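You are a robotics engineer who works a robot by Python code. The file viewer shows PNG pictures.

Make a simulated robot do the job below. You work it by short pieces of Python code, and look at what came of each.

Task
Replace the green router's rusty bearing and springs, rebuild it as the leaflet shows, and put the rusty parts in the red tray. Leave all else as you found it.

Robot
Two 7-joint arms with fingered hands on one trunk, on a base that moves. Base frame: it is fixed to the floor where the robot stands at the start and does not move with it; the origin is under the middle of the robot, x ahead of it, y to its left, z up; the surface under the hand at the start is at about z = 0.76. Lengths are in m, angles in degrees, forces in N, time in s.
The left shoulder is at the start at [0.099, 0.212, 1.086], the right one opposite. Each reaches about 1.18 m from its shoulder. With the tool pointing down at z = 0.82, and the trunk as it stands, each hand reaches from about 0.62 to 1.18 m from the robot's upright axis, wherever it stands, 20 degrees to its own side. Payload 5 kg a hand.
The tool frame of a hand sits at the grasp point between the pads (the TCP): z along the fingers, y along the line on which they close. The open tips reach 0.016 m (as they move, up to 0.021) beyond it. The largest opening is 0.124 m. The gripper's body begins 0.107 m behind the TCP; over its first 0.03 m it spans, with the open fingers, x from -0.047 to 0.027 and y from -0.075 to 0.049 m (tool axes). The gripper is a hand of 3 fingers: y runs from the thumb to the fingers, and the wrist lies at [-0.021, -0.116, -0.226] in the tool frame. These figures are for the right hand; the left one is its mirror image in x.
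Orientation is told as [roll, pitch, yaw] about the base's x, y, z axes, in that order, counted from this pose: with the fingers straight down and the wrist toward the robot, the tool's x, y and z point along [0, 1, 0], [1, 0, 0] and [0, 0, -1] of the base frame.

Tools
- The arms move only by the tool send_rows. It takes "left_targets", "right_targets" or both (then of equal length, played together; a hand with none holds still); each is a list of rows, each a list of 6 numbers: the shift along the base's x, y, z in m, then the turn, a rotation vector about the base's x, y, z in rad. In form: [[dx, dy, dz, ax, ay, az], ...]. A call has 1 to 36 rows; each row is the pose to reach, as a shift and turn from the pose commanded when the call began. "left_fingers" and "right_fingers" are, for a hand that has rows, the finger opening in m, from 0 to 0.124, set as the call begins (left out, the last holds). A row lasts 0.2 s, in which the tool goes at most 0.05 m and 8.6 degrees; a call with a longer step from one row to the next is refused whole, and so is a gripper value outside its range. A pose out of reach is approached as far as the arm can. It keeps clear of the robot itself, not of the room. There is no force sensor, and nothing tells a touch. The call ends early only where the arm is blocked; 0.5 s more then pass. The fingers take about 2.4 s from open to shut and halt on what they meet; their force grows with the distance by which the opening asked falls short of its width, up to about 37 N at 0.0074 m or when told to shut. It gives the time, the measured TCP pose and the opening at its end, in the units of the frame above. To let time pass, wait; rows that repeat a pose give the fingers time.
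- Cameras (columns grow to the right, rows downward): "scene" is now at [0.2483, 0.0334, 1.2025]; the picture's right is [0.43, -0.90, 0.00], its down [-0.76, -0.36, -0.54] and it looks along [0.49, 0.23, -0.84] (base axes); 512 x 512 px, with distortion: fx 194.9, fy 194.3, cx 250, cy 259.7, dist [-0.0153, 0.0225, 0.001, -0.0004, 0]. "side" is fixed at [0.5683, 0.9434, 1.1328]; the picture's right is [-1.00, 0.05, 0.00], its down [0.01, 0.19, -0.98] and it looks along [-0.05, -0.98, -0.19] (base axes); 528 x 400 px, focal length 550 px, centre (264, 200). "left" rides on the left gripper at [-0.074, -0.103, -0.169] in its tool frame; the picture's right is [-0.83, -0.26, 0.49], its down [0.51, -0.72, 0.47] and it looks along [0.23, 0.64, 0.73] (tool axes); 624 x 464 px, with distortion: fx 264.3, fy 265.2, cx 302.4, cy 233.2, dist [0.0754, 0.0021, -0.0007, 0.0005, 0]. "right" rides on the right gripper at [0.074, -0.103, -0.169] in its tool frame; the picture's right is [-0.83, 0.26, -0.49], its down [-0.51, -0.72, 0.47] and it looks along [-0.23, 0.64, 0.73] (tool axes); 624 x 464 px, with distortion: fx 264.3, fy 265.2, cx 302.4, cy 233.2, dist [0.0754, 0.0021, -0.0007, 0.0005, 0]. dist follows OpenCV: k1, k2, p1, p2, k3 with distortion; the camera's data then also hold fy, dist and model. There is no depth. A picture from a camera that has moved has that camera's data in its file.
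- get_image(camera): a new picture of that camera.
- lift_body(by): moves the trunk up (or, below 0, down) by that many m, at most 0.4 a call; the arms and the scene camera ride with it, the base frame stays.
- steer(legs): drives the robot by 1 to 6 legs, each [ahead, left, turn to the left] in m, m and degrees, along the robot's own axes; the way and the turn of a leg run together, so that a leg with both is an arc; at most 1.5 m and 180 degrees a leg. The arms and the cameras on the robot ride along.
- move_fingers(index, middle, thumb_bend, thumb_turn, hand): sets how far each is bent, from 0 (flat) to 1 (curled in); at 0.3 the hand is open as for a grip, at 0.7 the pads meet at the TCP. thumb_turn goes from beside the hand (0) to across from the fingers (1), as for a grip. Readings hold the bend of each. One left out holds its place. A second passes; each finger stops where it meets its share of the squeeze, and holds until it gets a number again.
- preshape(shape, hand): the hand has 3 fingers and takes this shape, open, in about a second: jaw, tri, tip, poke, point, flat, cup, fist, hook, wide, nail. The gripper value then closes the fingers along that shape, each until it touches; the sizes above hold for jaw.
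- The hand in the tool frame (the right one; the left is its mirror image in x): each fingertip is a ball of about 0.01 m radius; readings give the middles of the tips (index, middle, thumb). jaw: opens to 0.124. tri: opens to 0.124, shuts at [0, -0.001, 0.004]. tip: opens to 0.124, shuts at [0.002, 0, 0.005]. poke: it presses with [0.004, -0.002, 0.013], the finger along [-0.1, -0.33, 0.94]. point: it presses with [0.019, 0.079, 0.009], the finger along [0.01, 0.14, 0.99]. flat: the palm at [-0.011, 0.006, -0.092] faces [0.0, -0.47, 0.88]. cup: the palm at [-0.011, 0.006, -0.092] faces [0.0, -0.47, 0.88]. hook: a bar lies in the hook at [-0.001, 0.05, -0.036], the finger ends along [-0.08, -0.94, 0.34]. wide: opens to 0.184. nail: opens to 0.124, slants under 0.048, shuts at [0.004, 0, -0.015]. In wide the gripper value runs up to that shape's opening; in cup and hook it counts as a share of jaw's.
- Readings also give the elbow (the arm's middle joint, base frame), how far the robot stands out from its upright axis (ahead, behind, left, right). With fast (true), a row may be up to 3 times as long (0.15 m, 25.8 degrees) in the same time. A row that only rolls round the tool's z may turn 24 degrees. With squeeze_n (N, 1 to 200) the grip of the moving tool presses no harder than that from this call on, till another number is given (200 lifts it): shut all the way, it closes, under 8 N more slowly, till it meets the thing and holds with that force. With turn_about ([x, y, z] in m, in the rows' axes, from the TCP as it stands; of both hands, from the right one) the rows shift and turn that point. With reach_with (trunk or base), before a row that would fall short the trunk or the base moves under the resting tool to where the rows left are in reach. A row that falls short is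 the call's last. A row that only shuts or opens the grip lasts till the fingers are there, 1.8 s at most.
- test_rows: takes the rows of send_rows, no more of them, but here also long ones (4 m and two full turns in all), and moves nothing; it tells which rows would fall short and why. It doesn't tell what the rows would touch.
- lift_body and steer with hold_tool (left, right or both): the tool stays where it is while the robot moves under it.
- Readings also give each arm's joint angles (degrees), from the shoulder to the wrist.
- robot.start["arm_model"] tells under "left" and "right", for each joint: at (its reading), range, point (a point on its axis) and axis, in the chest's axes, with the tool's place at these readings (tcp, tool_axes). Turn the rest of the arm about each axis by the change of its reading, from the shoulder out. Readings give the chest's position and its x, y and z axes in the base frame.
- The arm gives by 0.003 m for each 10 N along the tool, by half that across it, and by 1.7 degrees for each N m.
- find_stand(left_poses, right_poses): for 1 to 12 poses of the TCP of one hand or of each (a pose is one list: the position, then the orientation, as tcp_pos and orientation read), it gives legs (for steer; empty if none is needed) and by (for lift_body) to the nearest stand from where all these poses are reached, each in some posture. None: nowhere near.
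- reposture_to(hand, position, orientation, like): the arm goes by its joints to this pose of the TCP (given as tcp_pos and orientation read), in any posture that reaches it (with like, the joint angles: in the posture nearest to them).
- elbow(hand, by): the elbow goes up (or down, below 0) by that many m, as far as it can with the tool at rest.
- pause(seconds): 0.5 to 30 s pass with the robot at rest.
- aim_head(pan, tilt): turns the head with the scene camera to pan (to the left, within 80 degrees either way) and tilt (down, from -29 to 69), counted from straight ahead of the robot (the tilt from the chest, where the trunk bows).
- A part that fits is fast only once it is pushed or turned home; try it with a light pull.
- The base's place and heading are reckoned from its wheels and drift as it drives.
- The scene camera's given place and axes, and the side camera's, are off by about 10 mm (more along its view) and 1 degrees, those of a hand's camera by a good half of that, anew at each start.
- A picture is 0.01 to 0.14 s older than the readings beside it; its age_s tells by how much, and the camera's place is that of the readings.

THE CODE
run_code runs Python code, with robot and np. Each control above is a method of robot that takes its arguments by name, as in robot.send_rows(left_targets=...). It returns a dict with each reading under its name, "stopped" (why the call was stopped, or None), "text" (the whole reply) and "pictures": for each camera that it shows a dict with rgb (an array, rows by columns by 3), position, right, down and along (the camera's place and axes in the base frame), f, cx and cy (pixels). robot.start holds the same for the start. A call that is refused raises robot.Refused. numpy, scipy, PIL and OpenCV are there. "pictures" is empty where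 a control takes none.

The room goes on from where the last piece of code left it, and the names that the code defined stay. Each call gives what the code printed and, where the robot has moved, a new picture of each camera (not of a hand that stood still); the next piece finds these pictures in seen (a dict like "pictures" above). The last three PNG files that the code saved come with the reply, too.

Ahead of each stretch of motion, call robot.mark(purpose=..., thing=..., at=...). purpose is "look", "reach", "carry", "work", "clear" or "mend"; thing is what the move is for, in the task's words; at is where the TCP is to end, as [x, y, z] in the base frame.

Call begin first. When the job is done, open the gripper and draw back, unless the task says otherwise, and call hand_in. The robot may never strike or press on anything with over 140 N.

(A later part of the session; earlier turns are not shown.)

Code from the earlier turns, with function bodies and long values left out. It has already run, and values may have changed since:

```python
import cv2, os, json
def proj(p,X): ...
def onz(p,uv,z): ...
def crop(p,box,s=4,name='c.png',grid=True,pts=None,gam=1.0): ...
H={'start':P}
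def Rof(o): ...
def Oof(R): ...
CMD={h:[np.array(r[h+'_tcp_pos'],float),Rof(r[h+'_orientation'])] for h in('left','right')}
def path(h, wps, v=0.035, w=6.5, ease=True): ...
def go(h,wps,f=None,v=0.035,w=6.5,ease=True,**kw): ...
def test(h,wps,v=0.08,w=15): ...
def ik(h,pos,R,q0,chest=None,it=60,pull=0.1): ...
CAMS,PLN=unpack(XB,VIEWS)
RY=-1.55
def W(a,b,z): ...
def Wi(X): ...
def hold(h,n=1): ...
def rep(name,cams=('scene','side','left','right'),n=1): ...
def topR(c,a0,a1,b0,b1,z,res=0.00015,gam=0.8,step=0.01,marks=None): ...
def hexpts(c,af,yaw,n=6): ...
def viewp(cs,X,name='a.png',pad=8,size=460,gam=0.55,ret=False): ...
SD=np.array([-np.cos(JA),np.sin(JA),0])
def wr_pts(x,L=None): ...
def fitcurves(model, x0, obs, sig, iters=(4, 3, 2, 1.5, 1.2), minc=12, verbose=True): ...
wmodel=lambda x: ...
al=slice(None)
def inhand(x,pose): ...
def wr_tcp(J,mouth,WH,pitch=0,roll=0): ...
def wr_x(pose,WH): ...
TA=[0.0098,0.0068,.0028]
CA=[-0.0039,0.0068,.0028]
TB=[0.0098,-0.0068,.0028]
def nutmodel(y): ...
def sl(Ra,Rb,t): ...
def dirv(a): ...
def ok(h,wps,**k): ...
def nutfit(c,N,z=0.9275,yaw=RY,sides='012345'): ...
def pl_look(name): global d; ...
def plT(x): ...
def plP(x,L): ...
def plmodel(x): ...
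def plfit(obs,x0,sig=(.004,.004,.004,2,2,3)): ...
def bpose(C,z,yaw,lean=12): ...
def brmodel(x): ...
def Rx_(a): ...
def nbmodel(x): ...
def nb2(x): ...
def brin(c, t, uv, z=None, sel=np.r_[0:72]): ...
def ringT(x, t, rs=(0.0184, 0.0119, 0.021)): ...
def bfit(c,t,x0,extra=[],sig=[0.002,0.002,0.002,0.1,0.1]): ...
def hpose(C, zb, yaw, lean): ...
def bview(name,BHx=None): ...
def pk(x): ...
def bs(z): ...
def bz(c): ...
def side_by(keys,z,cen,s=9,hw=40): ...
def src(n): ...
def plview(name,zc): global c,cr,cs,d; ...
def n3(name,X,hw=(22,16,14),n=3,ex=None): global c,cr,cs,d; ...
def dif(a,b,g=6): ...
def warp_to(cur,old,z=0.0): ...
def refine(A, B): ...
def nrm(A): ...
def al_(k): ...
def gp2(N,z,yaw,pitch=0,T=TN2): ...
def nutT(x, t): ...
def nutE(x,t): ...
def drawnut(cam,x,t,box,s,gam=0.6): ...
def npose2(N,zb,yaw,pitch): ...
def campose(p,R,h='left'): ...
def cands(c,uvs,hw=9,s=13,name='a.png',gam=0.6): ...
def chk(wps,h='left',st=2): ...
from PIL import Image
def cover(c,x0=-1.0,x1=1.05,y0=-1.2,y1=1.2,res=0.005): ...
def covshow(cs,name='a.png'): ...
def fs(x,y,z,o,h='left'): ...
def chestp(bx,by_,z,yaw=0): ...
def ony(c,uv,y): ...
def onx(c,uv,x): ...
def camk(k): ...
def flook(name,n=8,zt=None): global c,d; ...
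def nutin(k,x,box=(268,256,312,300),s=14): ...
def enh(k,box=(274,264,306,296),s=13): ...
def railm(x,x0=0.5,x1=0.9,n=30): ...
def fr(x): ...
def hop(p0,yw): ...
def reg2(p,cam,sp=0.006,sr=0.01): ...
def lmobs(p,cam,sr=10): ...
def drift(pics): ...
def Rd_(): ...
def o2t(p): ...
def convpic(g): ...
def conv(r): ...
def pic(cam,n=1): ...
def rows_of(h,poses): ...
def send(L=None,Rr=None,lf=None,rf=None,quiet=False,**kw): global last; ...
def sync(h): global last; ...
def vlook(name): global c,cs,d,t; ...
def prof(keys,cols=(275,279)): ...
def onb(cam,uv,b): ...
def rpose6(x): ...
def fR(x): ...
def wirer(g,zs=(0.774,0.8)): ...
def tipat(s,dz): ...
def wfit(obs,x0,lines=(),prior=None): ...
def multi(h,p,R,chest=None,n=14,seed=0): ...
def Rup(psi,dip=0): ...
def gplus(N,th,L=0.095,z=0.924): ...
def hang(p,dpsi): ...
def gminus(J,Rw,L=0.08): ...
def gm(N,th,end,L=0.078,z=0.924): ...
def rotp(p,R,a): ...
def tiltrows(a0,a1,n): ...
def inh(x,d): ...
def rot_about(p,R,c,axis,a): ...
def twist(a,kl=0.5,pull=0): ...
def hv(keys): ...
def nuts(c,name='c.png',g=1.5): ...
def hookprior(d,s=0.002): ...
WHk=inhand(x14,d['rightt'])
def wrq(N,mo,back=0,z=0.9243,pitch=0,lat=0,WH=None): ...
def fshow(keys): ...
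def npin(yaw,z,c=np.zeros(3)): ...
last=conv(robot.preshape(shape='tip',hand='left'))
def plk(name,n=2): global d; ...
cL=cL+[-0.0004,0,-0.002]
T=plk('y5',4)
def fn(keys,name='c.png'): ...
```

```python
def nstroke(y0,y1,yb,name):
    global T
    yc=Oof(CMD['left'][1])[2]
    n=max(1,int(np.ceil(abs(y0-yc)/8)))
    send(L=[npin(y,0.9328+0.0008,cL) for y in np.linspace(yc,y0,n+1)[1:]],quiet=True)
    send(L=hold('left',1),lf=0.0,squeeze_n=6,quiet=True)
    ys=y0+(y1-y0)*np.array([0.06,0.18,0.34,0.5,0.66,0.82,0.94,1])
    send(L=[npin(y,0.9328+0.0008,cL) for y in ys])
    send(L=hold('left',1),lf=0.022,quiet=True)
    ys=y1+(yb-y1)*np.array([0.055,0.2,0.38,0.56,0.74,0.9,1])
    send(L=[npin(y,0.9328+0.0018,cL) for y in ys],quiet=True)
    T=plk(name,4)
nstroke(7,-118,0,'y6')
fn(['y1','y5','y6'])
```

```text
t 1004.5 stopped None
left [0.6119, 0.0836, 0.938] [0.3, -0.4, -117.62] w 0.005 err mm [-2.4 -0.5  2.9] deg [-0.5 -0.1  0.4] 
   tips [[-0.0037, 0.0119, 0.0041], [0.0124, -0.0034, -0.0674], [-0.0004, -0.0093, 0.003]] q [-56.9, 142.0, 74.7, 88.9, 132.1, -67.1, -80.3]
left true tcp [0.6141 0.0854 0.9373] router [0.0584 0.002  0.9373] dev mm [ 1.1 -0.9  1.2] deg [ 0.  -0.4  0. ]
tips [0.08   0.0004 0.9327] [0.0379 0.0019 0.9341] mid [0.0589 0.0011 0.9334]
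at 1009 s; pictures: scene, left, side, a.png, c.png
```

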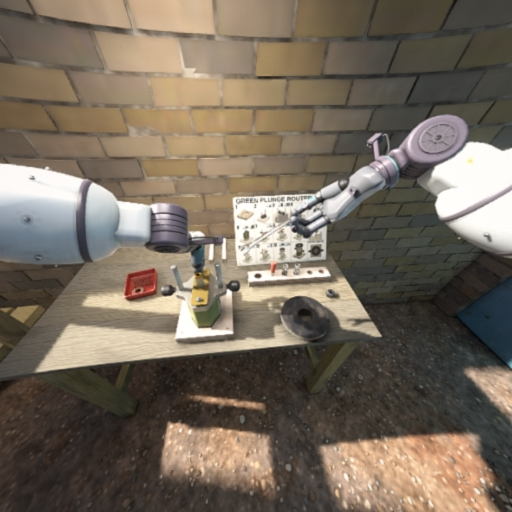

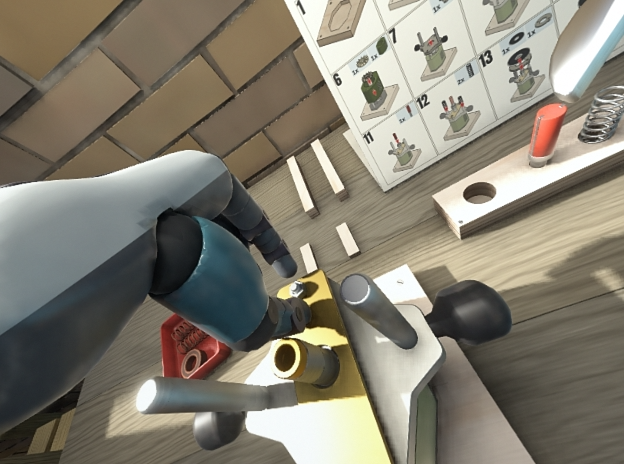

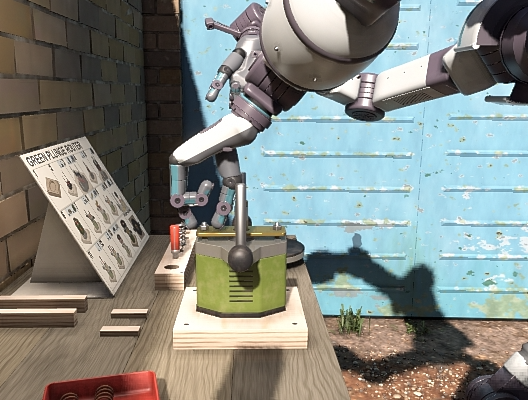

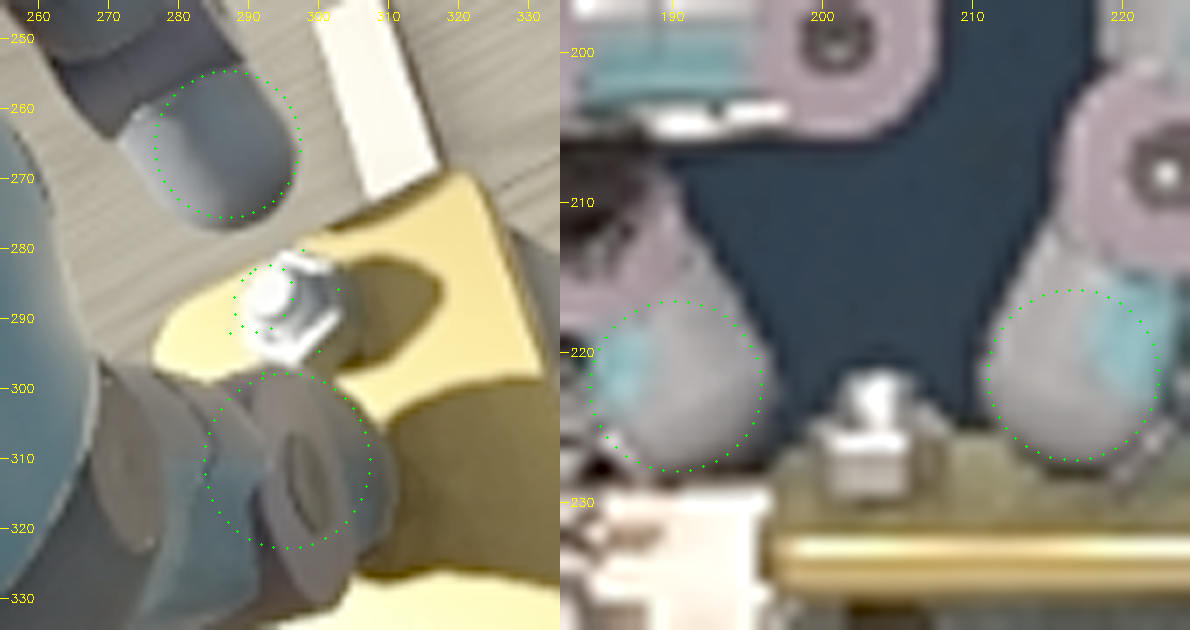

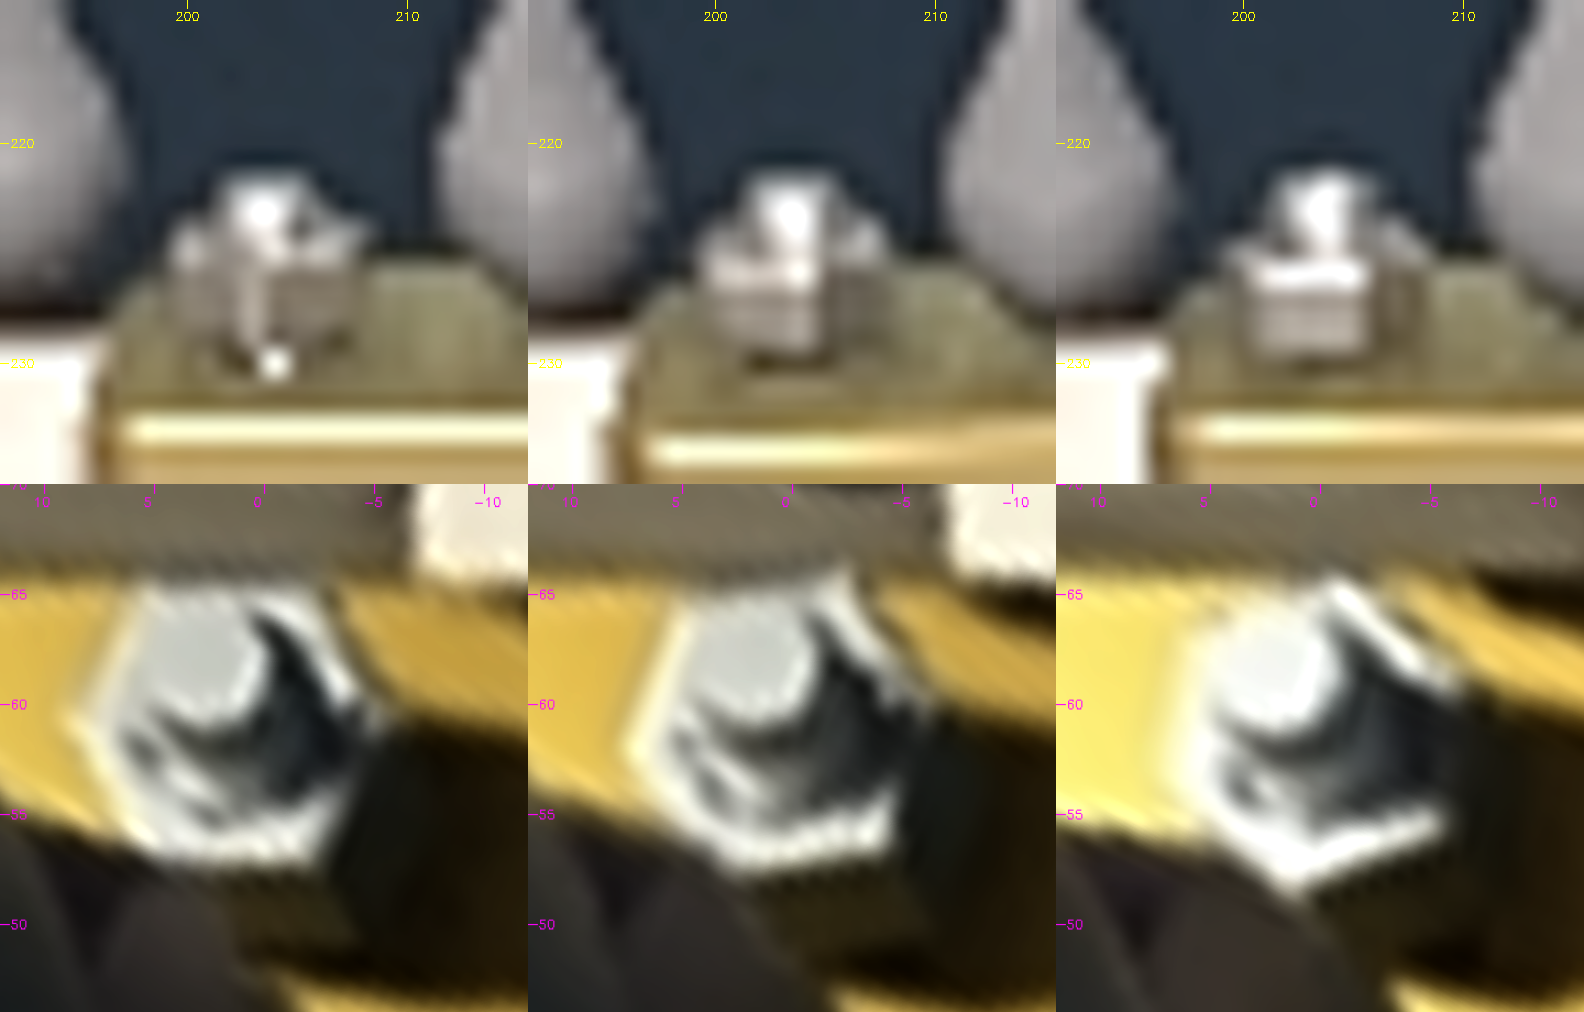

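```python
nstroke(0,-118,-20,'y7')
fn(['y5','y6','y7'])
```

```text
t 1014.1 stopped None
left [0.6116, 0.083, 0.9385] [0.3, -0.2, -118.02] w 0.0084 err mm [-2.7 -1.1  3.4] deg [-0.3 -0.2 -0. ] 
   tips [[-0.003, 0.0112, 0.0052], [0.0118, -0.0037, -0.0675], [-0.0011, -0.0119, 0.0022]] q [-56.9, 142.1, 74.8, 88.9, 131.8, -67.3, -80.2]
left true tcp [0.6129 0.0861 0.9382] router [0.0572 0.0027 0.9382] dev mm [-0.6 -0.1  2.1] deg [-0.1 -0.3  0. ]
tips [ 0.0759 -0.0062  0.9337] [0.0374 0.0094 0.9337] mid [0.0567 0.0016 0.9337]
at 1018 s; pictures: scene, left, side, a.png, c.png
```

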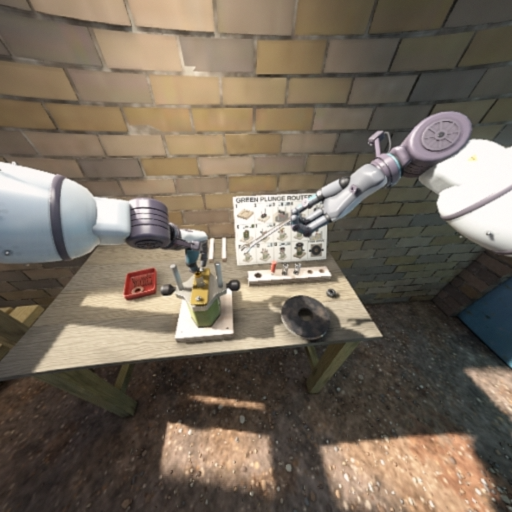

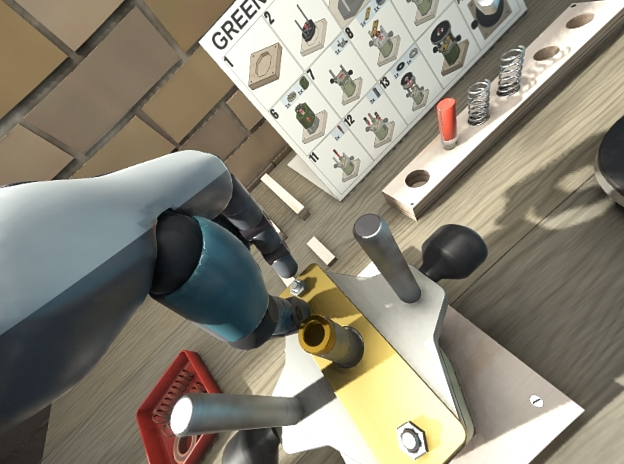

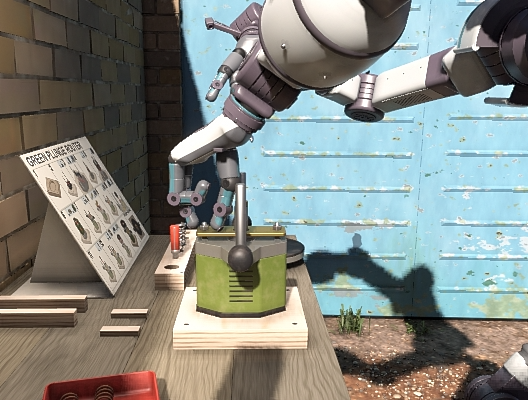

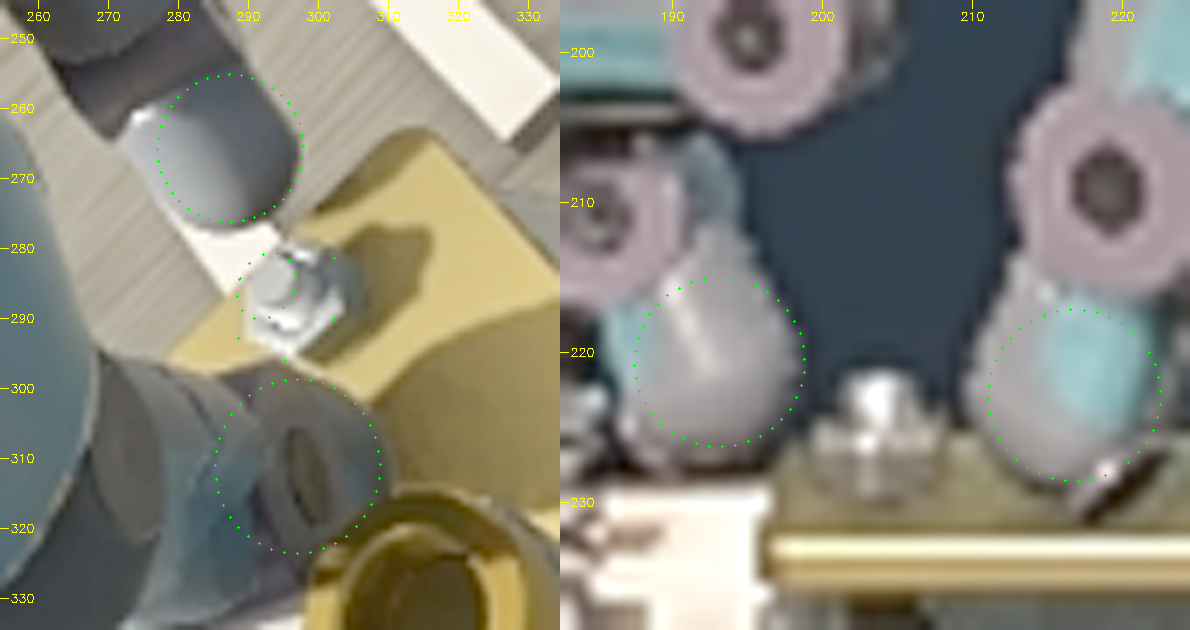

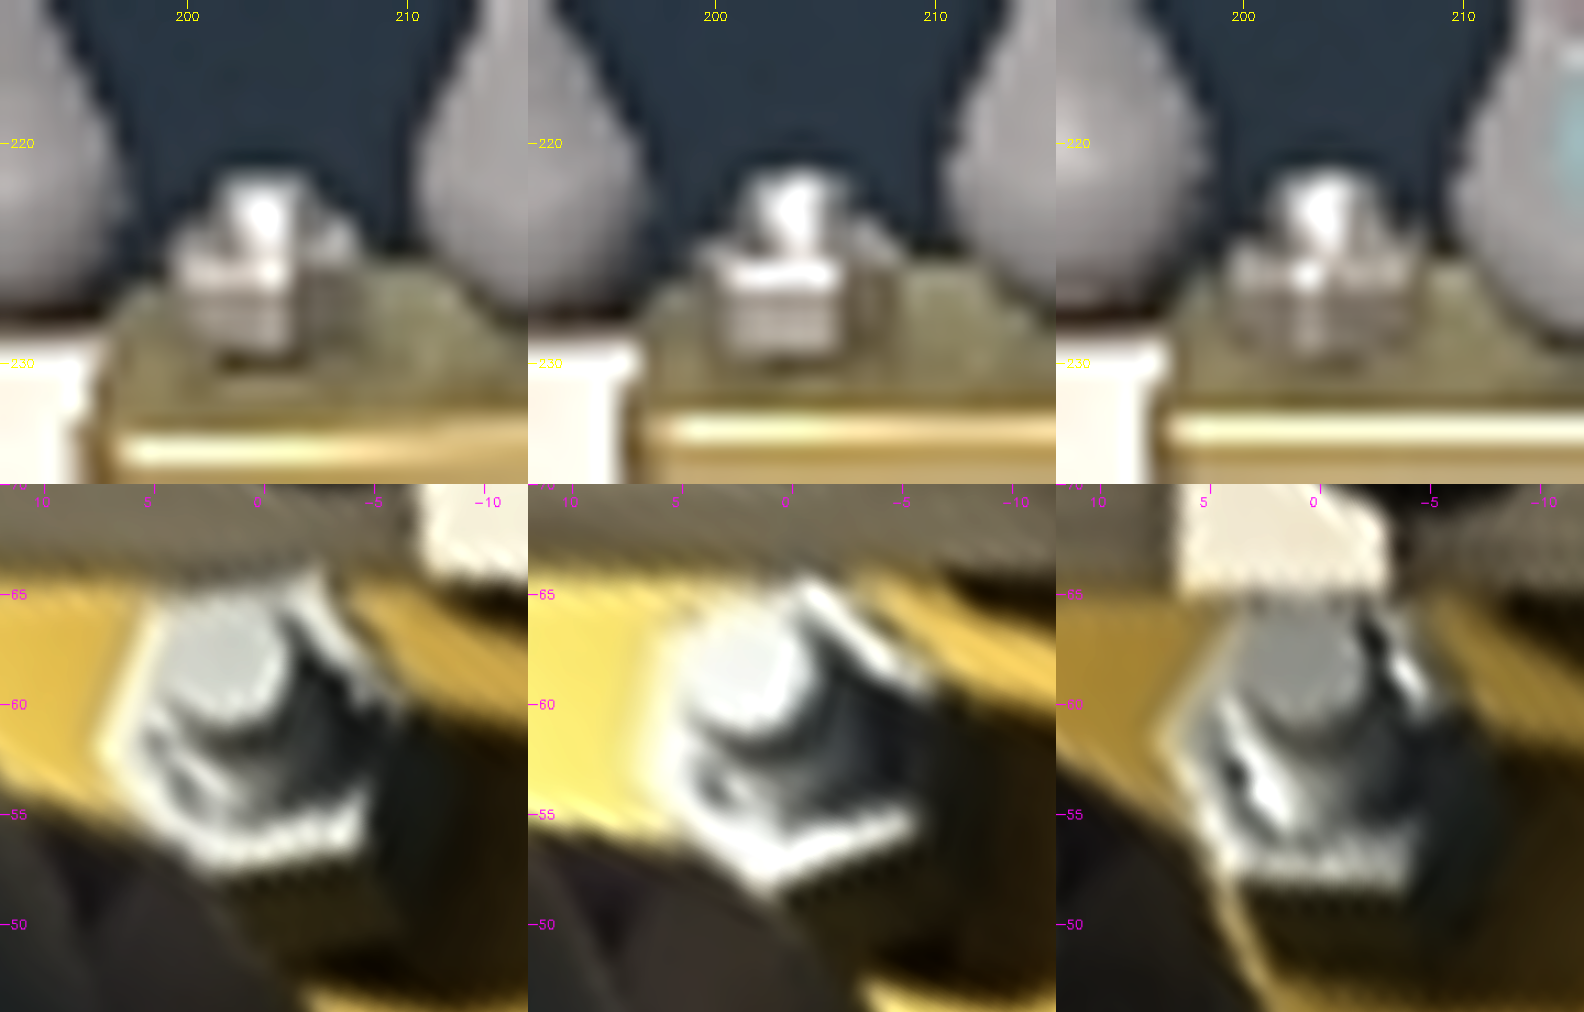

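```python
OBF=(np.array([0.69,0.168,0.96]),Rof([0,0,-12]))
p0,R0_=CMD['left']
robot.mark(purpose='clear',thing='far stud nut',at=[float(v) for v in OBF[0]])
wps=[(p0+[0.001,0,0.022],R0_,0.012),(np.array([0.655,0.115,0.975]),[0,0,-17]),OBF]
d=rep('y8',n=2);cl,cr,cs,csd=d['leftc'],d['rightc'],d['scenec'],d['sidec']
if ok('left',wps): go('left',wps,v=0.025)
d=rep('y9',n=3);cl,cr,cs,csd=d['leftc'],d['rightc'],d['scenec'],d['sidec']
x_=wr_x(d['rightt'],WHk)
viewp([cr,csd,cs],wr_pts(x_),size=560,gam=0.9,pad=22)
nuts(cl)
```

```text
left true tcp [0.6129 0.0861 0.9382] router [0.0572 0.0027 0.9382] dev mm [-0.6 -0.1  2.1] deg [-0.1 -0.3  0. ]
right true tcp [ 0.5491 -0.1609  1.1888] router [ 0.0001 -0.2459  1.1888] dev mm [-0.9 -0.9 -1.2] deg [ 0.  -0.3 -0.1]
t 1020.4 stopped None
left [0.6873, 0.1661, 0.9609] [0.1, 0.1, -11.92] w 0.0217 err mm [-2.7 -1.9  0.9] deg [0.1 0.1 0.1] 
   tips [[-0.0025, 0.0206, 0.0046], [0.0127, -0.0039, -0.0554], [0.0003, -0.022, 0.0045]] q [-42.7, 133.3, 60.6, 108.2, 63.8, -48.8, 62.0]
left true tcp [0.69   0.166  0.9584] router [0.132  0.0846 0.9584] dev mm [-0.  -2.  -1.6] deg [ 0.2 -0.1  0.2]
right true tcp [ 0.5495 -0.1606  1.1886] router [ 0.0005 -0.2457  1.1886] dev mm [-0.5 -0.6 -1.4] deg [ 0.1 -0.2 -0.2]
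at 1020 s; pictures: scene, left, side, a.png, c.png
```

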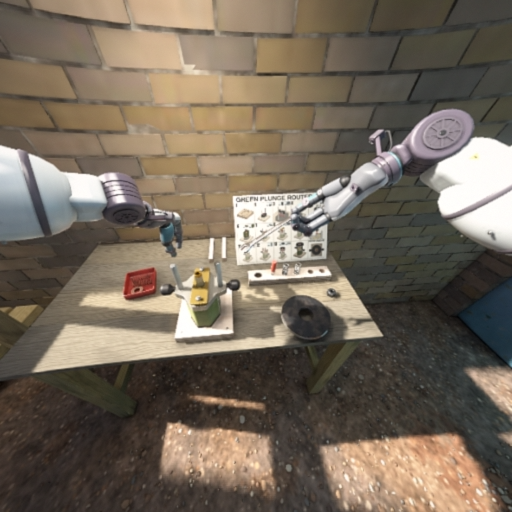

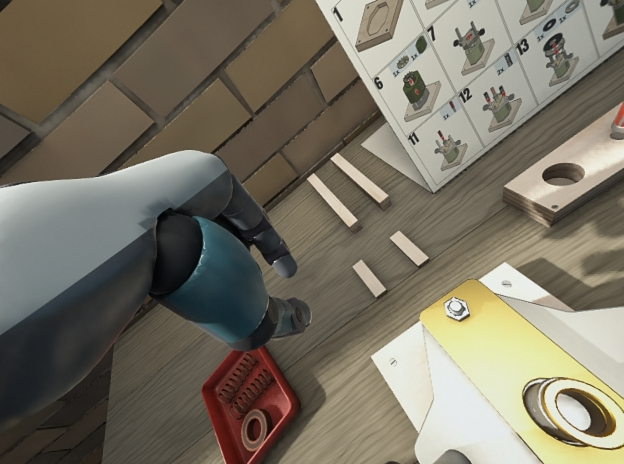

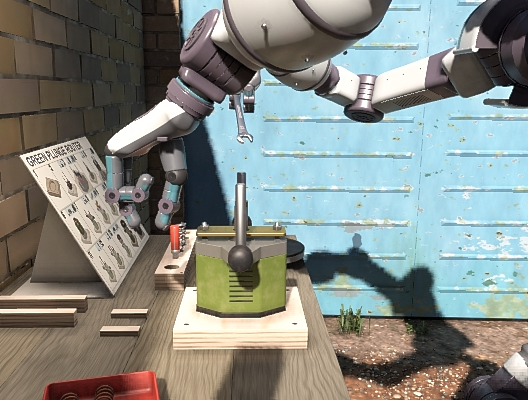

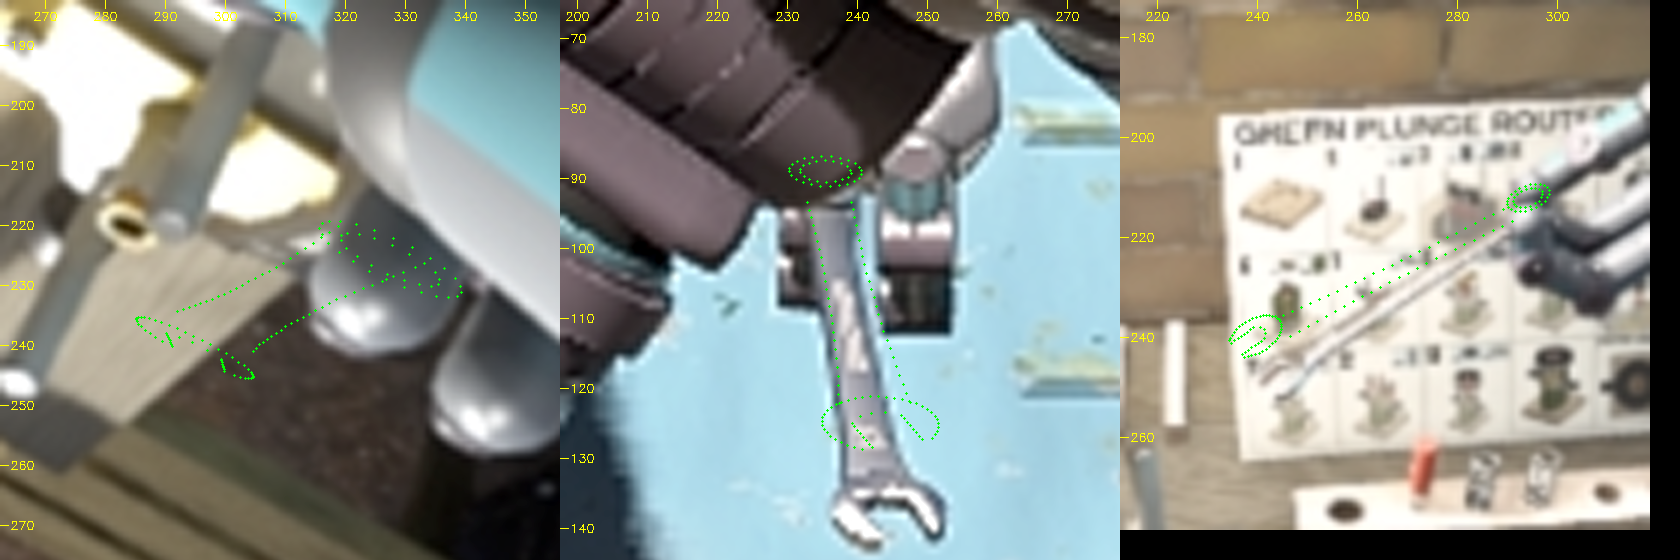

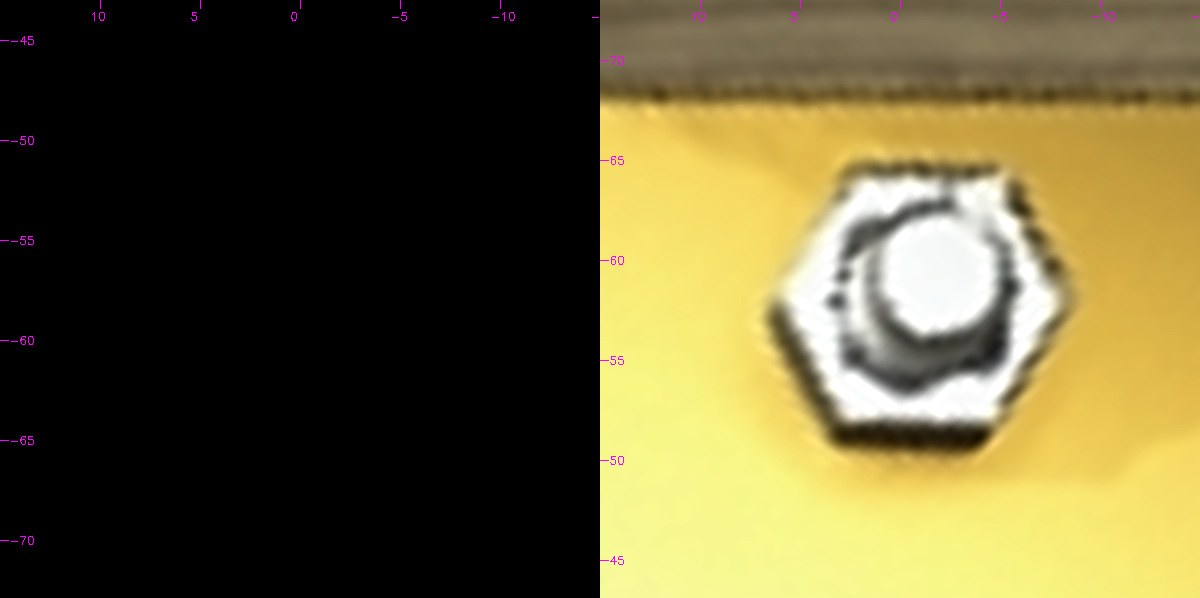

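```python
xk=wfit([(csd,(251,140),TA,.7),(csd,(242,141.5),TB,.7),(csd,(247.3,135.3),CA,.8),(cs,(244.5,251.5),TA,1),(cs,(240.5,248.5),TB,1)],x_+[0,-0.01,-0.02,0,10,0],prior=lambda x:np.r_[hookprior(d)(x),x[5]/5],
   lines=[(csd,(238.5,112),SD*0.02,SD*0.1,.7),(cs,(285,221.5),SD*0.02,SD*0.1,.7)])
inh(xk,d);WHk0=WHk;WHk=inhand(xk,d['rightt'])
yF=nutfit(cl,W(0.0582,-0.0012,0),0.9275,RY+29.5);NFw=yF[:3].copy()
MO=yF[3]+120;print(MO)
pf,Rf=wrq(NFw,MO,0.032,0.942,pitch=9);print(pf,Rf.round(2),Oof(Rf))
p0,R0_=CMD['right']
wps=[(np.array([0.61,-0.15,1.15]),sl(R0_,Rf,0.35)),(pf+[-0.01,-0.025,0.07],sl(R0_,Rf,0.85)),(pf,Rf)]
for p,R in path('right',wps,0.04,8): print(wr_x((p,R),WHk).round(3))
chk(wps,'right');print(test('right',wps))
for mo in(MO,MO-25,MO-50):
    p,R=wrq(NFw,mo,0,0.9245,pitch=3,WH=WHk0);print(mo,'thumb',(p+R@last['right_fingertips'][2]).round(3),'back',(p+R@[0,0.045,-0.135]).round(3),'cam',(p+R@[0.074,-0.103,-0.169]).round(3),'wr',(p+R@[-0.021,-0.116,-0.226]).round(3))
```

```text
[  0.5463  -0.055    1.053  113.0072  33.533   -0.3577] [-1.3  0.3  1.6  0.1 -0.3  0.4 -1.3 -0.6  0.4  0.1 -0.8  1.3  0.1 -1.4 -0.3 -0.1]
left ring [-0.3651 -0.0542 -0.1797] mid [-0.3053 -0.0747 -0.1376] n [ 0.52 -0.18 -0.83] u [ 0.79 -0.27  0.55]
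right ring [ 0.0128  0.0497 -0.0242] mid [0.0024 0.097  0.0344] n [-0.09 -0.78  0.62] u [-0.14  0.62  0.77]
fit n [4, 6, 6, 5, 6, 5] med px 0.53
nut [ 0.0584 -0.0009  0.9275] 27.85956483914749
146.3095648391475
[ 0.7319 -0.0571  1.0217] [[ 0.85 -0.31 -0.43]
 [ 0.52  0.38  0.76]
 [-0.07 -0.87  0.49]] [-171.976    60.4839  128.7446]
[  0.551  -0.05    1.05  115.605  32.122   0.423]
[  0.561  -0.041   1.042 119.901  29.178   1.164]
[  0.576  -0.03    1.031 125.735  24.937   1.761]
[  0.593  -0.01    1.023 129.849  21.817   1.89 ]
[  0.61    0.009   1.016 133.873  18.696   1.78 ]
[  0.627   0.026   1.009 137.837  15.589   1.445]
[  0.643   0.042   1.001 141.704  12.56    0.906]
[  0.642   0.054   0.972 143.951  10.815   0.499]
[  0.641   0.061   0.952 145.523   9.603   0.174]
[  0.641   0.065   0.942 146.31    9.     -0.   ]
[ 0.59 -0.15  1.17] 0.0 38 elbow [ 0.23 -0.6   1.09] wrist [ 0.59 -0.4   1.24]
[ 0.66 -0.12  1.12] 0.0 26 elbow [ 0.32 -0.52  1.06] wrist [ 0.72 -0.36  1.16]
[ 0.72 -0.07  1.07] 0.0 13 elbow [ 0.39 -0.41  1.06] wrist [ 0.83 -0.31  1.07]
[ 0.73 -0.06  1.02] 0.0 8 elbow [ 0.41 -0.36  1.06] wrist [ 0.85 -0.28  1.01]
every row is in reach
right fingertips at the last pose, as now bent (base frame): [[0.737, -0.053, 0.975], [0.709, -0.059, 0.977], [0.788, -0.044, 0.942]]
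146.3095648391475 thumb [ 0.766 -0.025  0.909] back [ 0.758 -0.127  0.887] cam [ 0.875 -0.165  1.002] wr [ 0.826 -0.264  0.992]
121.3095648391475 thumb [ 0.707 -0.079  0.909] back [ 0.656 -0.168  0.887] cam [ 0.746 -0.252  1.002] wr [ 0.66  -0.322  0.992]
96.3095648391475 thumb [ 0.63  -0.103  0.909] back [ 0.546 -0.162  0.887] cam [ 0.593 -0.276  1.002] wr [ 0.485 -0.303  0.992]
at 1020 s; pictures: scene, side
```

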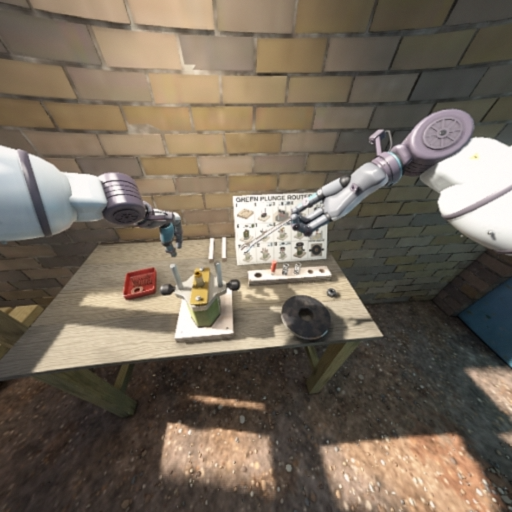

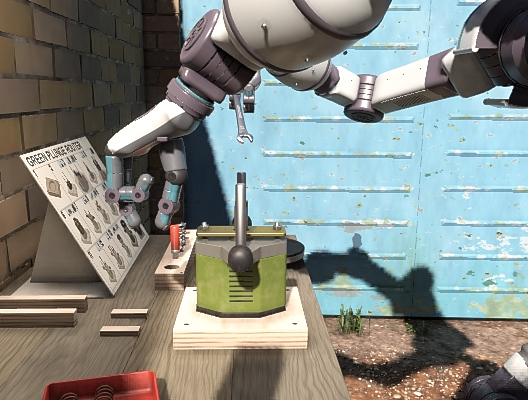

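```python
print(PLN['leaf']);O,e1,e2=[np.array(v) for v in PLN['leaf'][:3]];nl=np.cross(e1,e2);nl*=-np.sign(nl[0]);print(nl)
pf,Rf=wrq(NFw,MO-1,0.026,0.940,pitch=9)
wps=[(np.array([0.61,-0.15,1.15]),sl(R0_,Rf,0.35)),(pf+[-0.012,-0.02,0.07],sl(R0_,Rf,0.85)),(pf,Rf,0.015)]
q,e,m,pts=ik('right',pf,Rf,[100,15,-80,40,-25,105,-100],it=80);print(q.round(0),m)
cl_=[(X-O)@nl for X in(pf+Rf@[0.074,-0.103,-0.169],pts[5],pts[6],pf+Rf@last['right_fingertips'][2])];print(cl_)
if min(cl_[0]-0.03,cl_[1]-0.06)>0.005 and ok('right',wps):
    robot.mark(purpose='reach',thing='far stud nut',at=[float(v) for v in wrq(NFw,MO,0,0.9245,pitch=3,WH=WHk0)[0]])
    go('right',wps,v=0.028,w=6)
    d=rep('z0',n=3);cl,cr,cs,csd=d['leftc'],d['rightc'],d['scenec'],d['sidec']
    x_=wr_x(d['rightt'],WHk);print(x_)
    viewp([cl,csd,cr],wr_pts(x_)[:55],size=560,gam=0.9,pad=22)
```

```text
(array([ 0.9408, -0.039 ,  1.0285]), array([-0.0084, -1.    ,  0.0049]), array([-0.4991, -0.    , -0.8665]), array([ 0.8665, -0.0097, -0.4991]))
[-0.8665  0.0097  0.4991]
[102.  27. -84.  45. -19. 100. -99.] 14.663941261573953
[np.float64(0.03964093501956229), np.float64(0.08081231529529145), np.float64(0.10205435363219924), np.float64(0.09299879571997732)]
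t 1023.9 stopped None
right [0.7226, -0.056, 1.0199] [-172.1, 60.8, 127.48] w 0.0401 err mm [-1.9 -0.3  0.2] deg [-0.2 -0.2 -0.2] 
   tips [[0.012, 0.0424, -0.0194], [-0.0148, 0.0464, -0.0122], [0.0624, 0.0591, -0.0517]] q [89.0, 21.6, -46.7, 44.9, -48.8, 107.9, -88.0]
left true tcp [0.69   0.1649 0.958 ] router [0.1321 0.0835 0.958 ] dev mm [-0.  -3.1 -2. ] deg [ 0.  -0.2  0.3]
right true tcp [ 0.7237 -0.0544  1.018 ] router [ 0.1717 -0.1348  1.018 ] dev mm [-0.9  1.3 -1.6] deg [-0.1 -0.3 -0.2]
[  0.6354   0.0692   0.9377 145.0903   9.2572  -0.1426]
at 1024 s; pictures: scene, right, side, a.png
```

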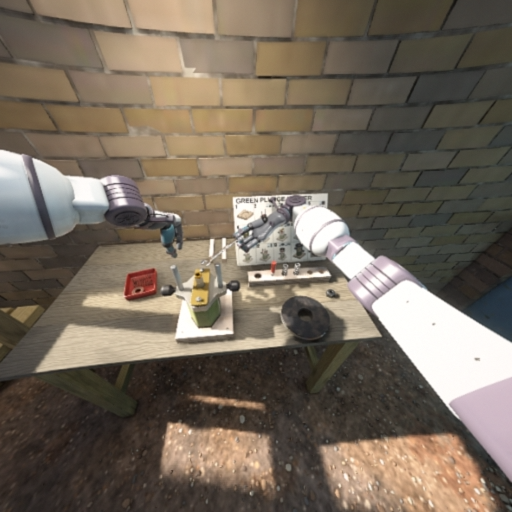

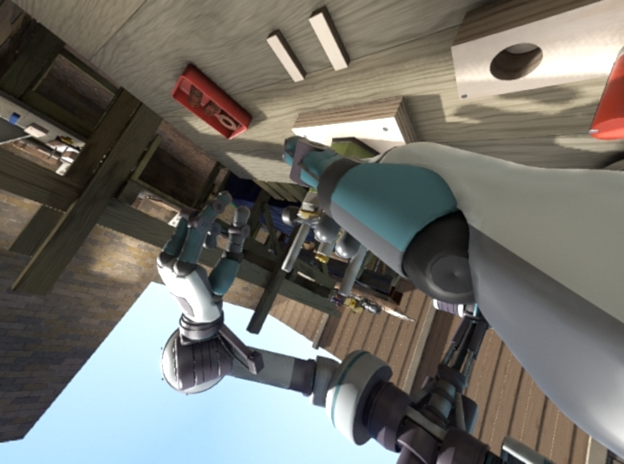

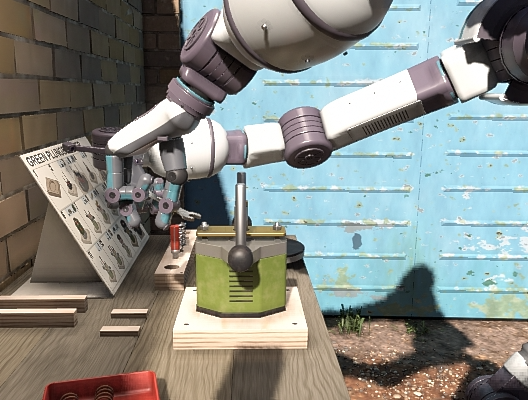

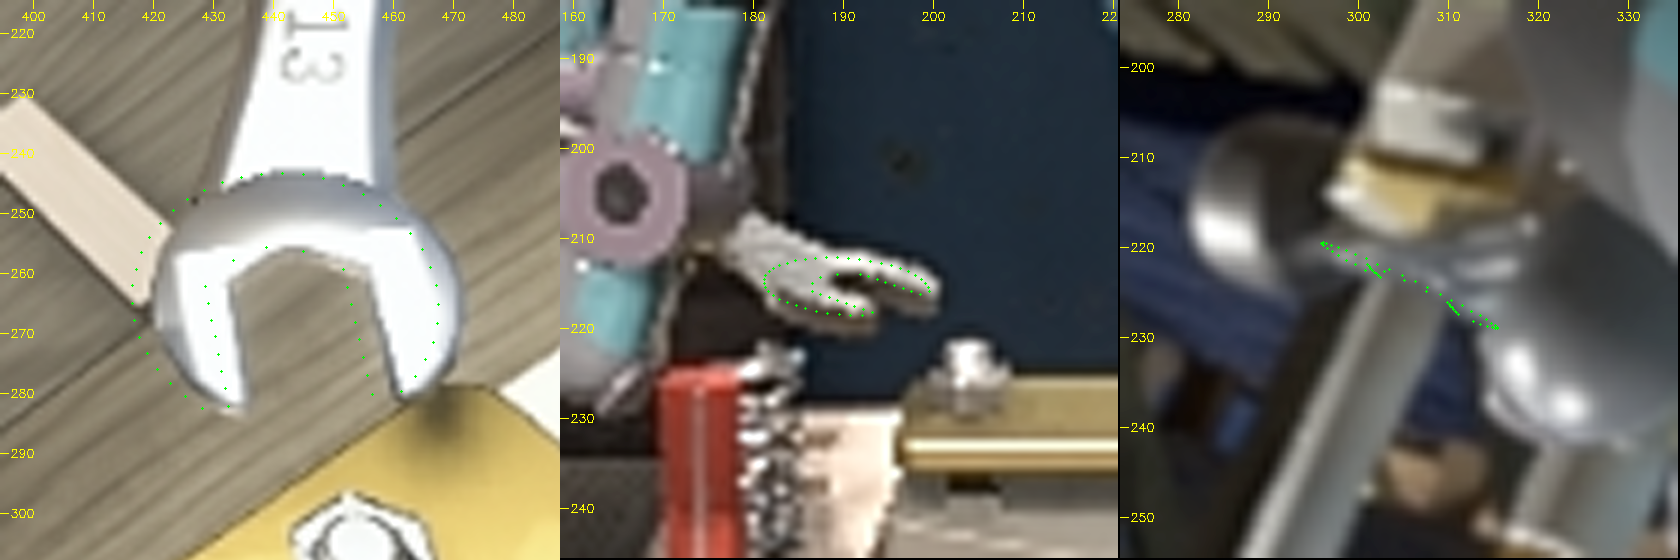

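```python
def jawfit(d,x0,nut,nyaw,zs=0.0008,cams=True):
    cl,csd=d['leftc'],d['sidec']
    obs=[(cl,k,al) for k in('jA','jB','oA','oB')]+[(cl,k,slice(0,8)) for k in('sA','sB')]
    x=fitcurves(wmodel,x0,obs,[.002,.002,zs,2,1,2],iters=(4,3,2,1.5),minc=10,verbose=False)
    y=fitcurves(nutmodel,np.r_[nut[:2],0.9275,nyaw],[(cl,k,al) for k in '012345'],[.001,.001,.0001,4],iters=(2,1.5,1.2),minc=15,verbose=False)
    v=x[:3]-y[:3];print('jaw',x.round(4),'nut',Wi(y[:3]).round(4),'nut yaw',y[3].round(1),'back %.1f lat %.1f'%(-(v@dirv(x[3]))*1e3,(v@dirv(x[3]+90))*1e3))
    a=Wi(y[:3]);hx=np.array([Wi(q) for q in hexpts(y[:3],0.013,y[3],4)])
    A=topR(cl,a[0]-0.028,a[0]+0.032,a[1]-0.034,a[1]+0.02,0.9275,res=0.00008,gam=1.3,step=0.005,marks=np.vstack([hx]+[[Wi(onz(cl,proj(cl,q),0.9275)[0]) for q in wr_pts(x)[:55]]]))
    m=proj(csd,y[:3])[0].astype(int);B=crop(csd,(m[0]-30,m[1]-25,m[0]+20,m[1]+15),18,None,gam=0.8,pts=proj(csd,wr_pts(x)[:55:2]))
    h=min(A.shape[0],B.shape[0]);Image.fromarray(np.hstack([A[:h],B[:h]])).save('a.png');return x,y
x,y=jawfit(d,x_+[-0.0012,-0.0015,-0.0003,0,0,0],NFw,yF[3])
```

```text
jaw [  0.6341   0.0681   0.9392 148.6279 -17.2146  -5.2999] nut [ 0.0588 -0.0019  0.9275] nut yaw 25.2 back 23.8 lat 1.2
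at 1024 s; pictures: a.png
```

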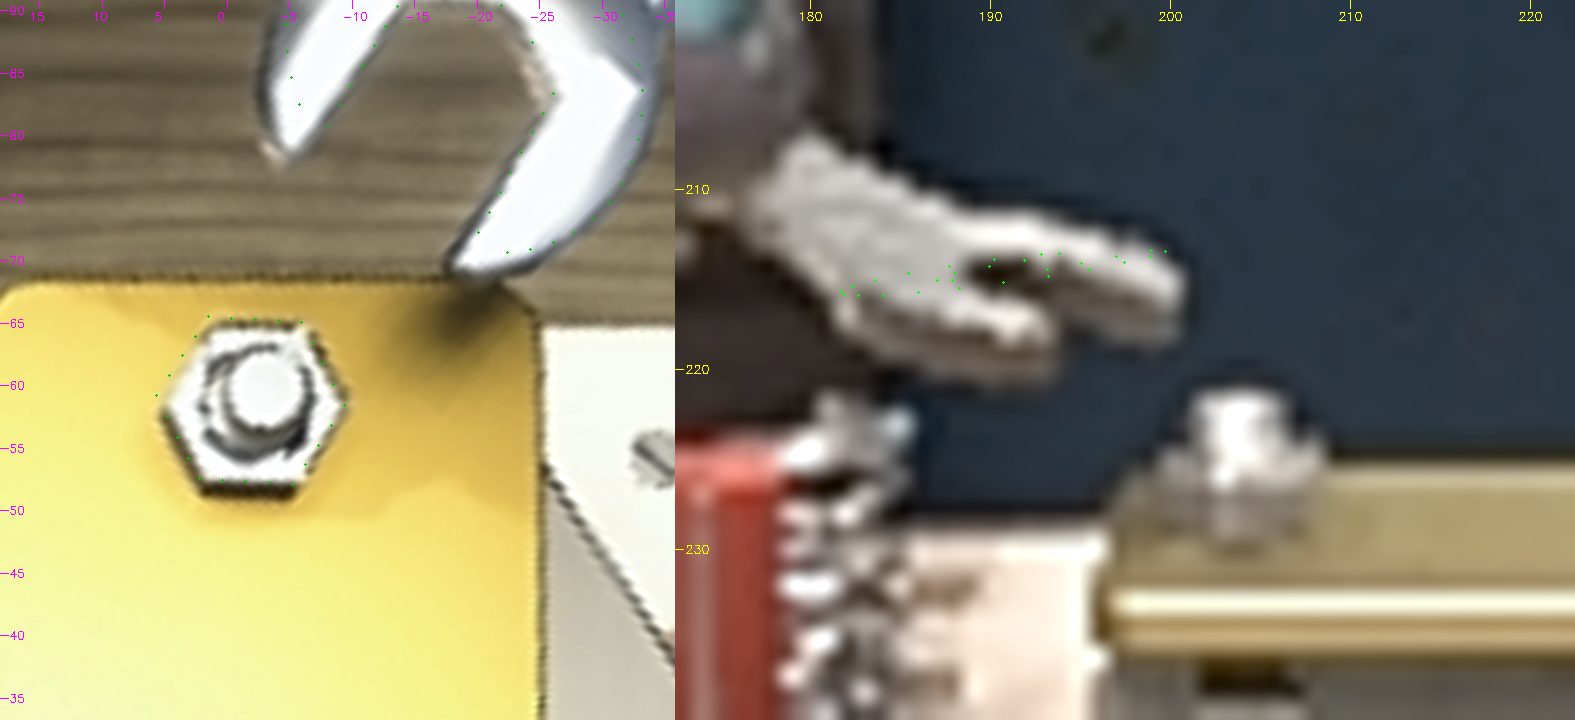

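```python
def jawfit(d,x0,nut,nyaw,rad=(4,3,2,1.5),name='a.png'):
    cl,csd=d['leftc'],d['sidec']
    full=lambda v:np.r_[v[0],v[1],x0[2],v[2],x0[4],x0[5]]
    obs=[(cl,k,al) for k in('jA','jB','oA','oB')]+[(cl,k,slice(0,10)) for k in('sA','sB')]
    v=fitcurves(lambda v:wmodel(full(v)),x0[[0,1,3]],obs,[.003,.003,3],iters=rad,minc=10,verbose=False);x=full(v)
    y=fitcurves(lambda v:nutmodel(np.r_[v[0],v[1],0.9275,v[2]]),np.r_[nut[:2],nyaw],[(cl,k,al) for k in '012345'],[.001,.001,4],iters=(1.5,1.2),minc=15,verbose=False);y=np.r_[y[:2],0.9275,y[2]]
    v=x[:3]-y[:3];print('jaw',x.round(4),'nut',Wi(y[:3]).round(4),'nut yaw',y[3].round(1),'back %.1f lat %.1f'%(-(v@dirv(x[3]))*1e3,(v@dirv(x[3]+90))*1e3))
    a=Wi(y[:3]);hx=np.array([Wi(q) for q in hexpts(y[:3],0.013,y[3],4)]);c=(a+Wi(x[:3]))/2
    A=topR(cl,c[0]-0.028,c[0]+0.028,c[1]-0.028,c[1]+0.028,0.9275,res=0.00008,gam=1.3,step=0.005,marks=np.vstack([hx]+[[Wi(onz(cl,proj(cl,q),0.9275)[0]) for q in wr_pts(x)[:55]]]))
    m=proj(csd,x[:3])[0].astype(int);B=crop(csd,(m[0]-25,m[1]-22,m[0]+25,m[1]+18),18,None,gam=0.8,pts=proj(csd,wr_pts(x)[:55:2]))
    h=min(A.shape[0],B.shape[0]);Image.fromarray(np.hstack([A[:h],B[:h]])).save(name);return x,y
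x,y=jawfit(d,x_+[-0.0012,-0.0015,-0.0003,0,0,0],W(0.0585,-0.0023,0),RY+29.5)
```

```text
jaw [  0.6345   0.0675   0.9374 144.3234   9.2572  -0.1426] nut [ 0.0588 -0.0022  0.9275] nut yaw 26.0 back 24.3 lat -0.6
at 1024 s; pictures: a.png
```

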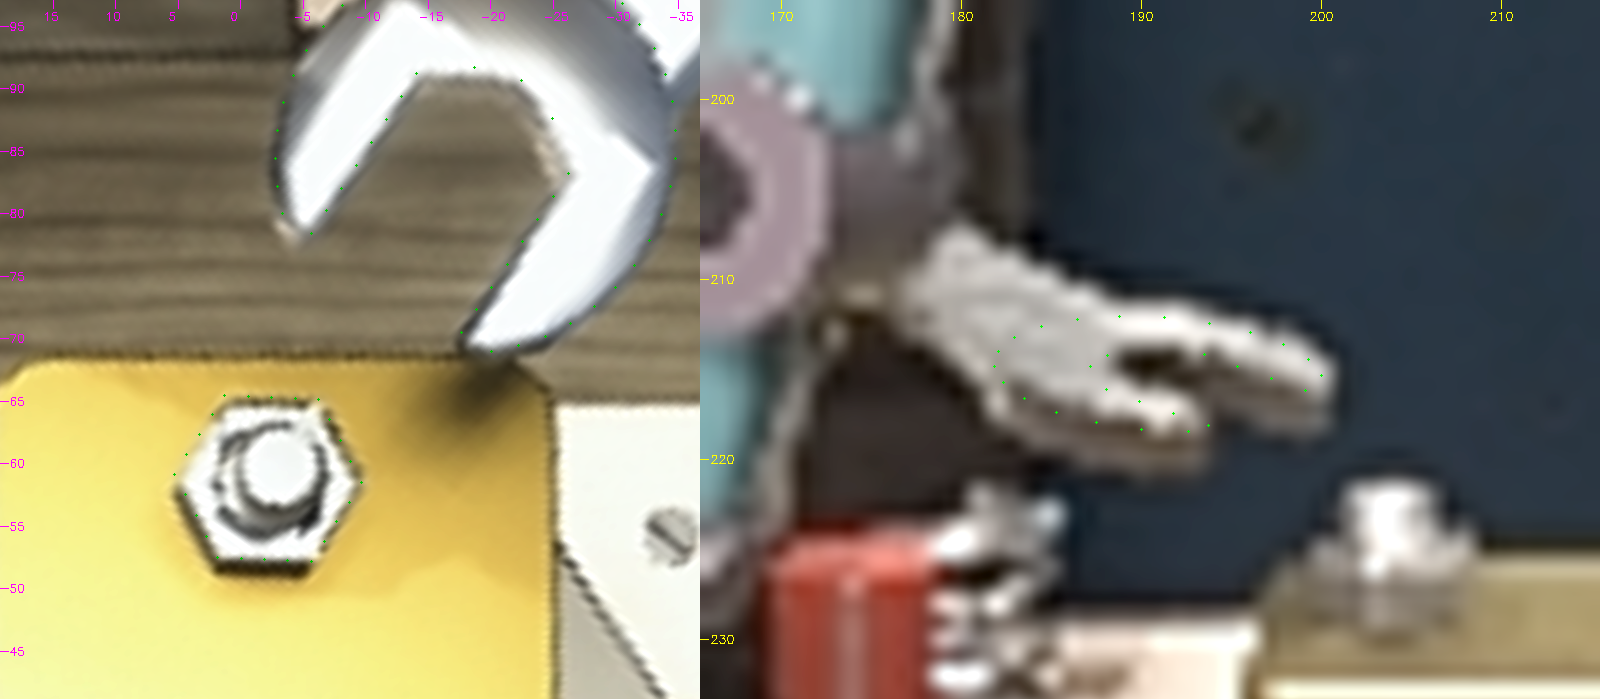

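```python
NP=W(0.0585,-0.0023,0);WHc=inhand(x,CMD['right'])
def wc(N,mo,back,z,pitch,lat=0): return wr_tcp(np.r_[N[:2],z]-dirv(mo)*back+dirv(mo+90)*lat,mo,WHc,pitch)
def leafcl(p,R): return float((p+R@[0.074,-0.103,-0.169]-O)@nl)
rows=[wc(NP,145,0.0225,0.935,9),wc(NP,145.7,0.020,0.931,8.3),wc(NP,146.2,0.018,0.9275,7.6),wc(NP,146.3,0.017,0.9258,7.2)]
print([round(leafcl(*r),3) for r in rows+[wc(NP,147,0,0.925,7)]])
if leafcl(*rows[-1])>0.025:
    send(Rr=rows)
    d=rep('z1',('left','side','right'),n=2)
    x_=wr_x(CMD['right'],WHc);x,y=jawfit(d,x_,NP,RY+29.5)
```

```text
[0.036, 0.031, 0.026, 0.024, 0.032]
at 1024 s; pictures: none, as the robot has not moved
```

```python
rows=[wc(NP,145,0.0215,0.935,9.3),wc(NP,145.5,0.019,0.931,9.3),wc(NP,146,0.0175,0.928,9.3),wc(NP,146,0.0165,0.9262,9.3)]
print([round(leafcl(*r),3) for r in rows])
send(Rr=rows)
d=rep('z1',('left','side','right'),n=2)
x_=wr_x(CMD['right'],WHc);x,y=jawfit(d,x_,NP,RY+29.5)
crop(d['side'],(40,120,130,200),9,'b.png');
```

```text
[0.038, 0.036, 0.034, 0.034]
t 1025.3 stopped None
right [0.7215, -0.0489, 1.0091] [-171.3, 60.6, 129.68] w 0.0399 err mm [ 0.  -0.4  0.5] deg [-0.2  0.1 -0.3] 
   tips [[0.012, 0.0424, -0.0194], [-0.0148, 0.0464, -0.0122], [0.0624, 0.0591, -0.0517]] q [89.4, 20.0, -47.4, 42.3, -49.4, 109.6, -89.4]
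left true tcp [0.69   0.1655 0.9584] router [0.132  0.0841 0.9584] dev mm [-0.  -2.5 -1.6] deg [ 0.1 -0.1  0.2]
right true tcp [ 0.7219 -0.048   1.0086] router [ 0.1697 -0.1285  1.0086] dev mm [0.4 0.5 0. ] deg [-0.1 -0.1 -0.4]
jaw [  0.6306   0.0723   0.9262 145.8484   9.3      0.    ] nut [ 0.0582 -0.0015  0.9275] nut yaw 30.4 back 19.3 lat -1.5
at 1025 s; pictures: scene, right, side, a.png, b.png
```

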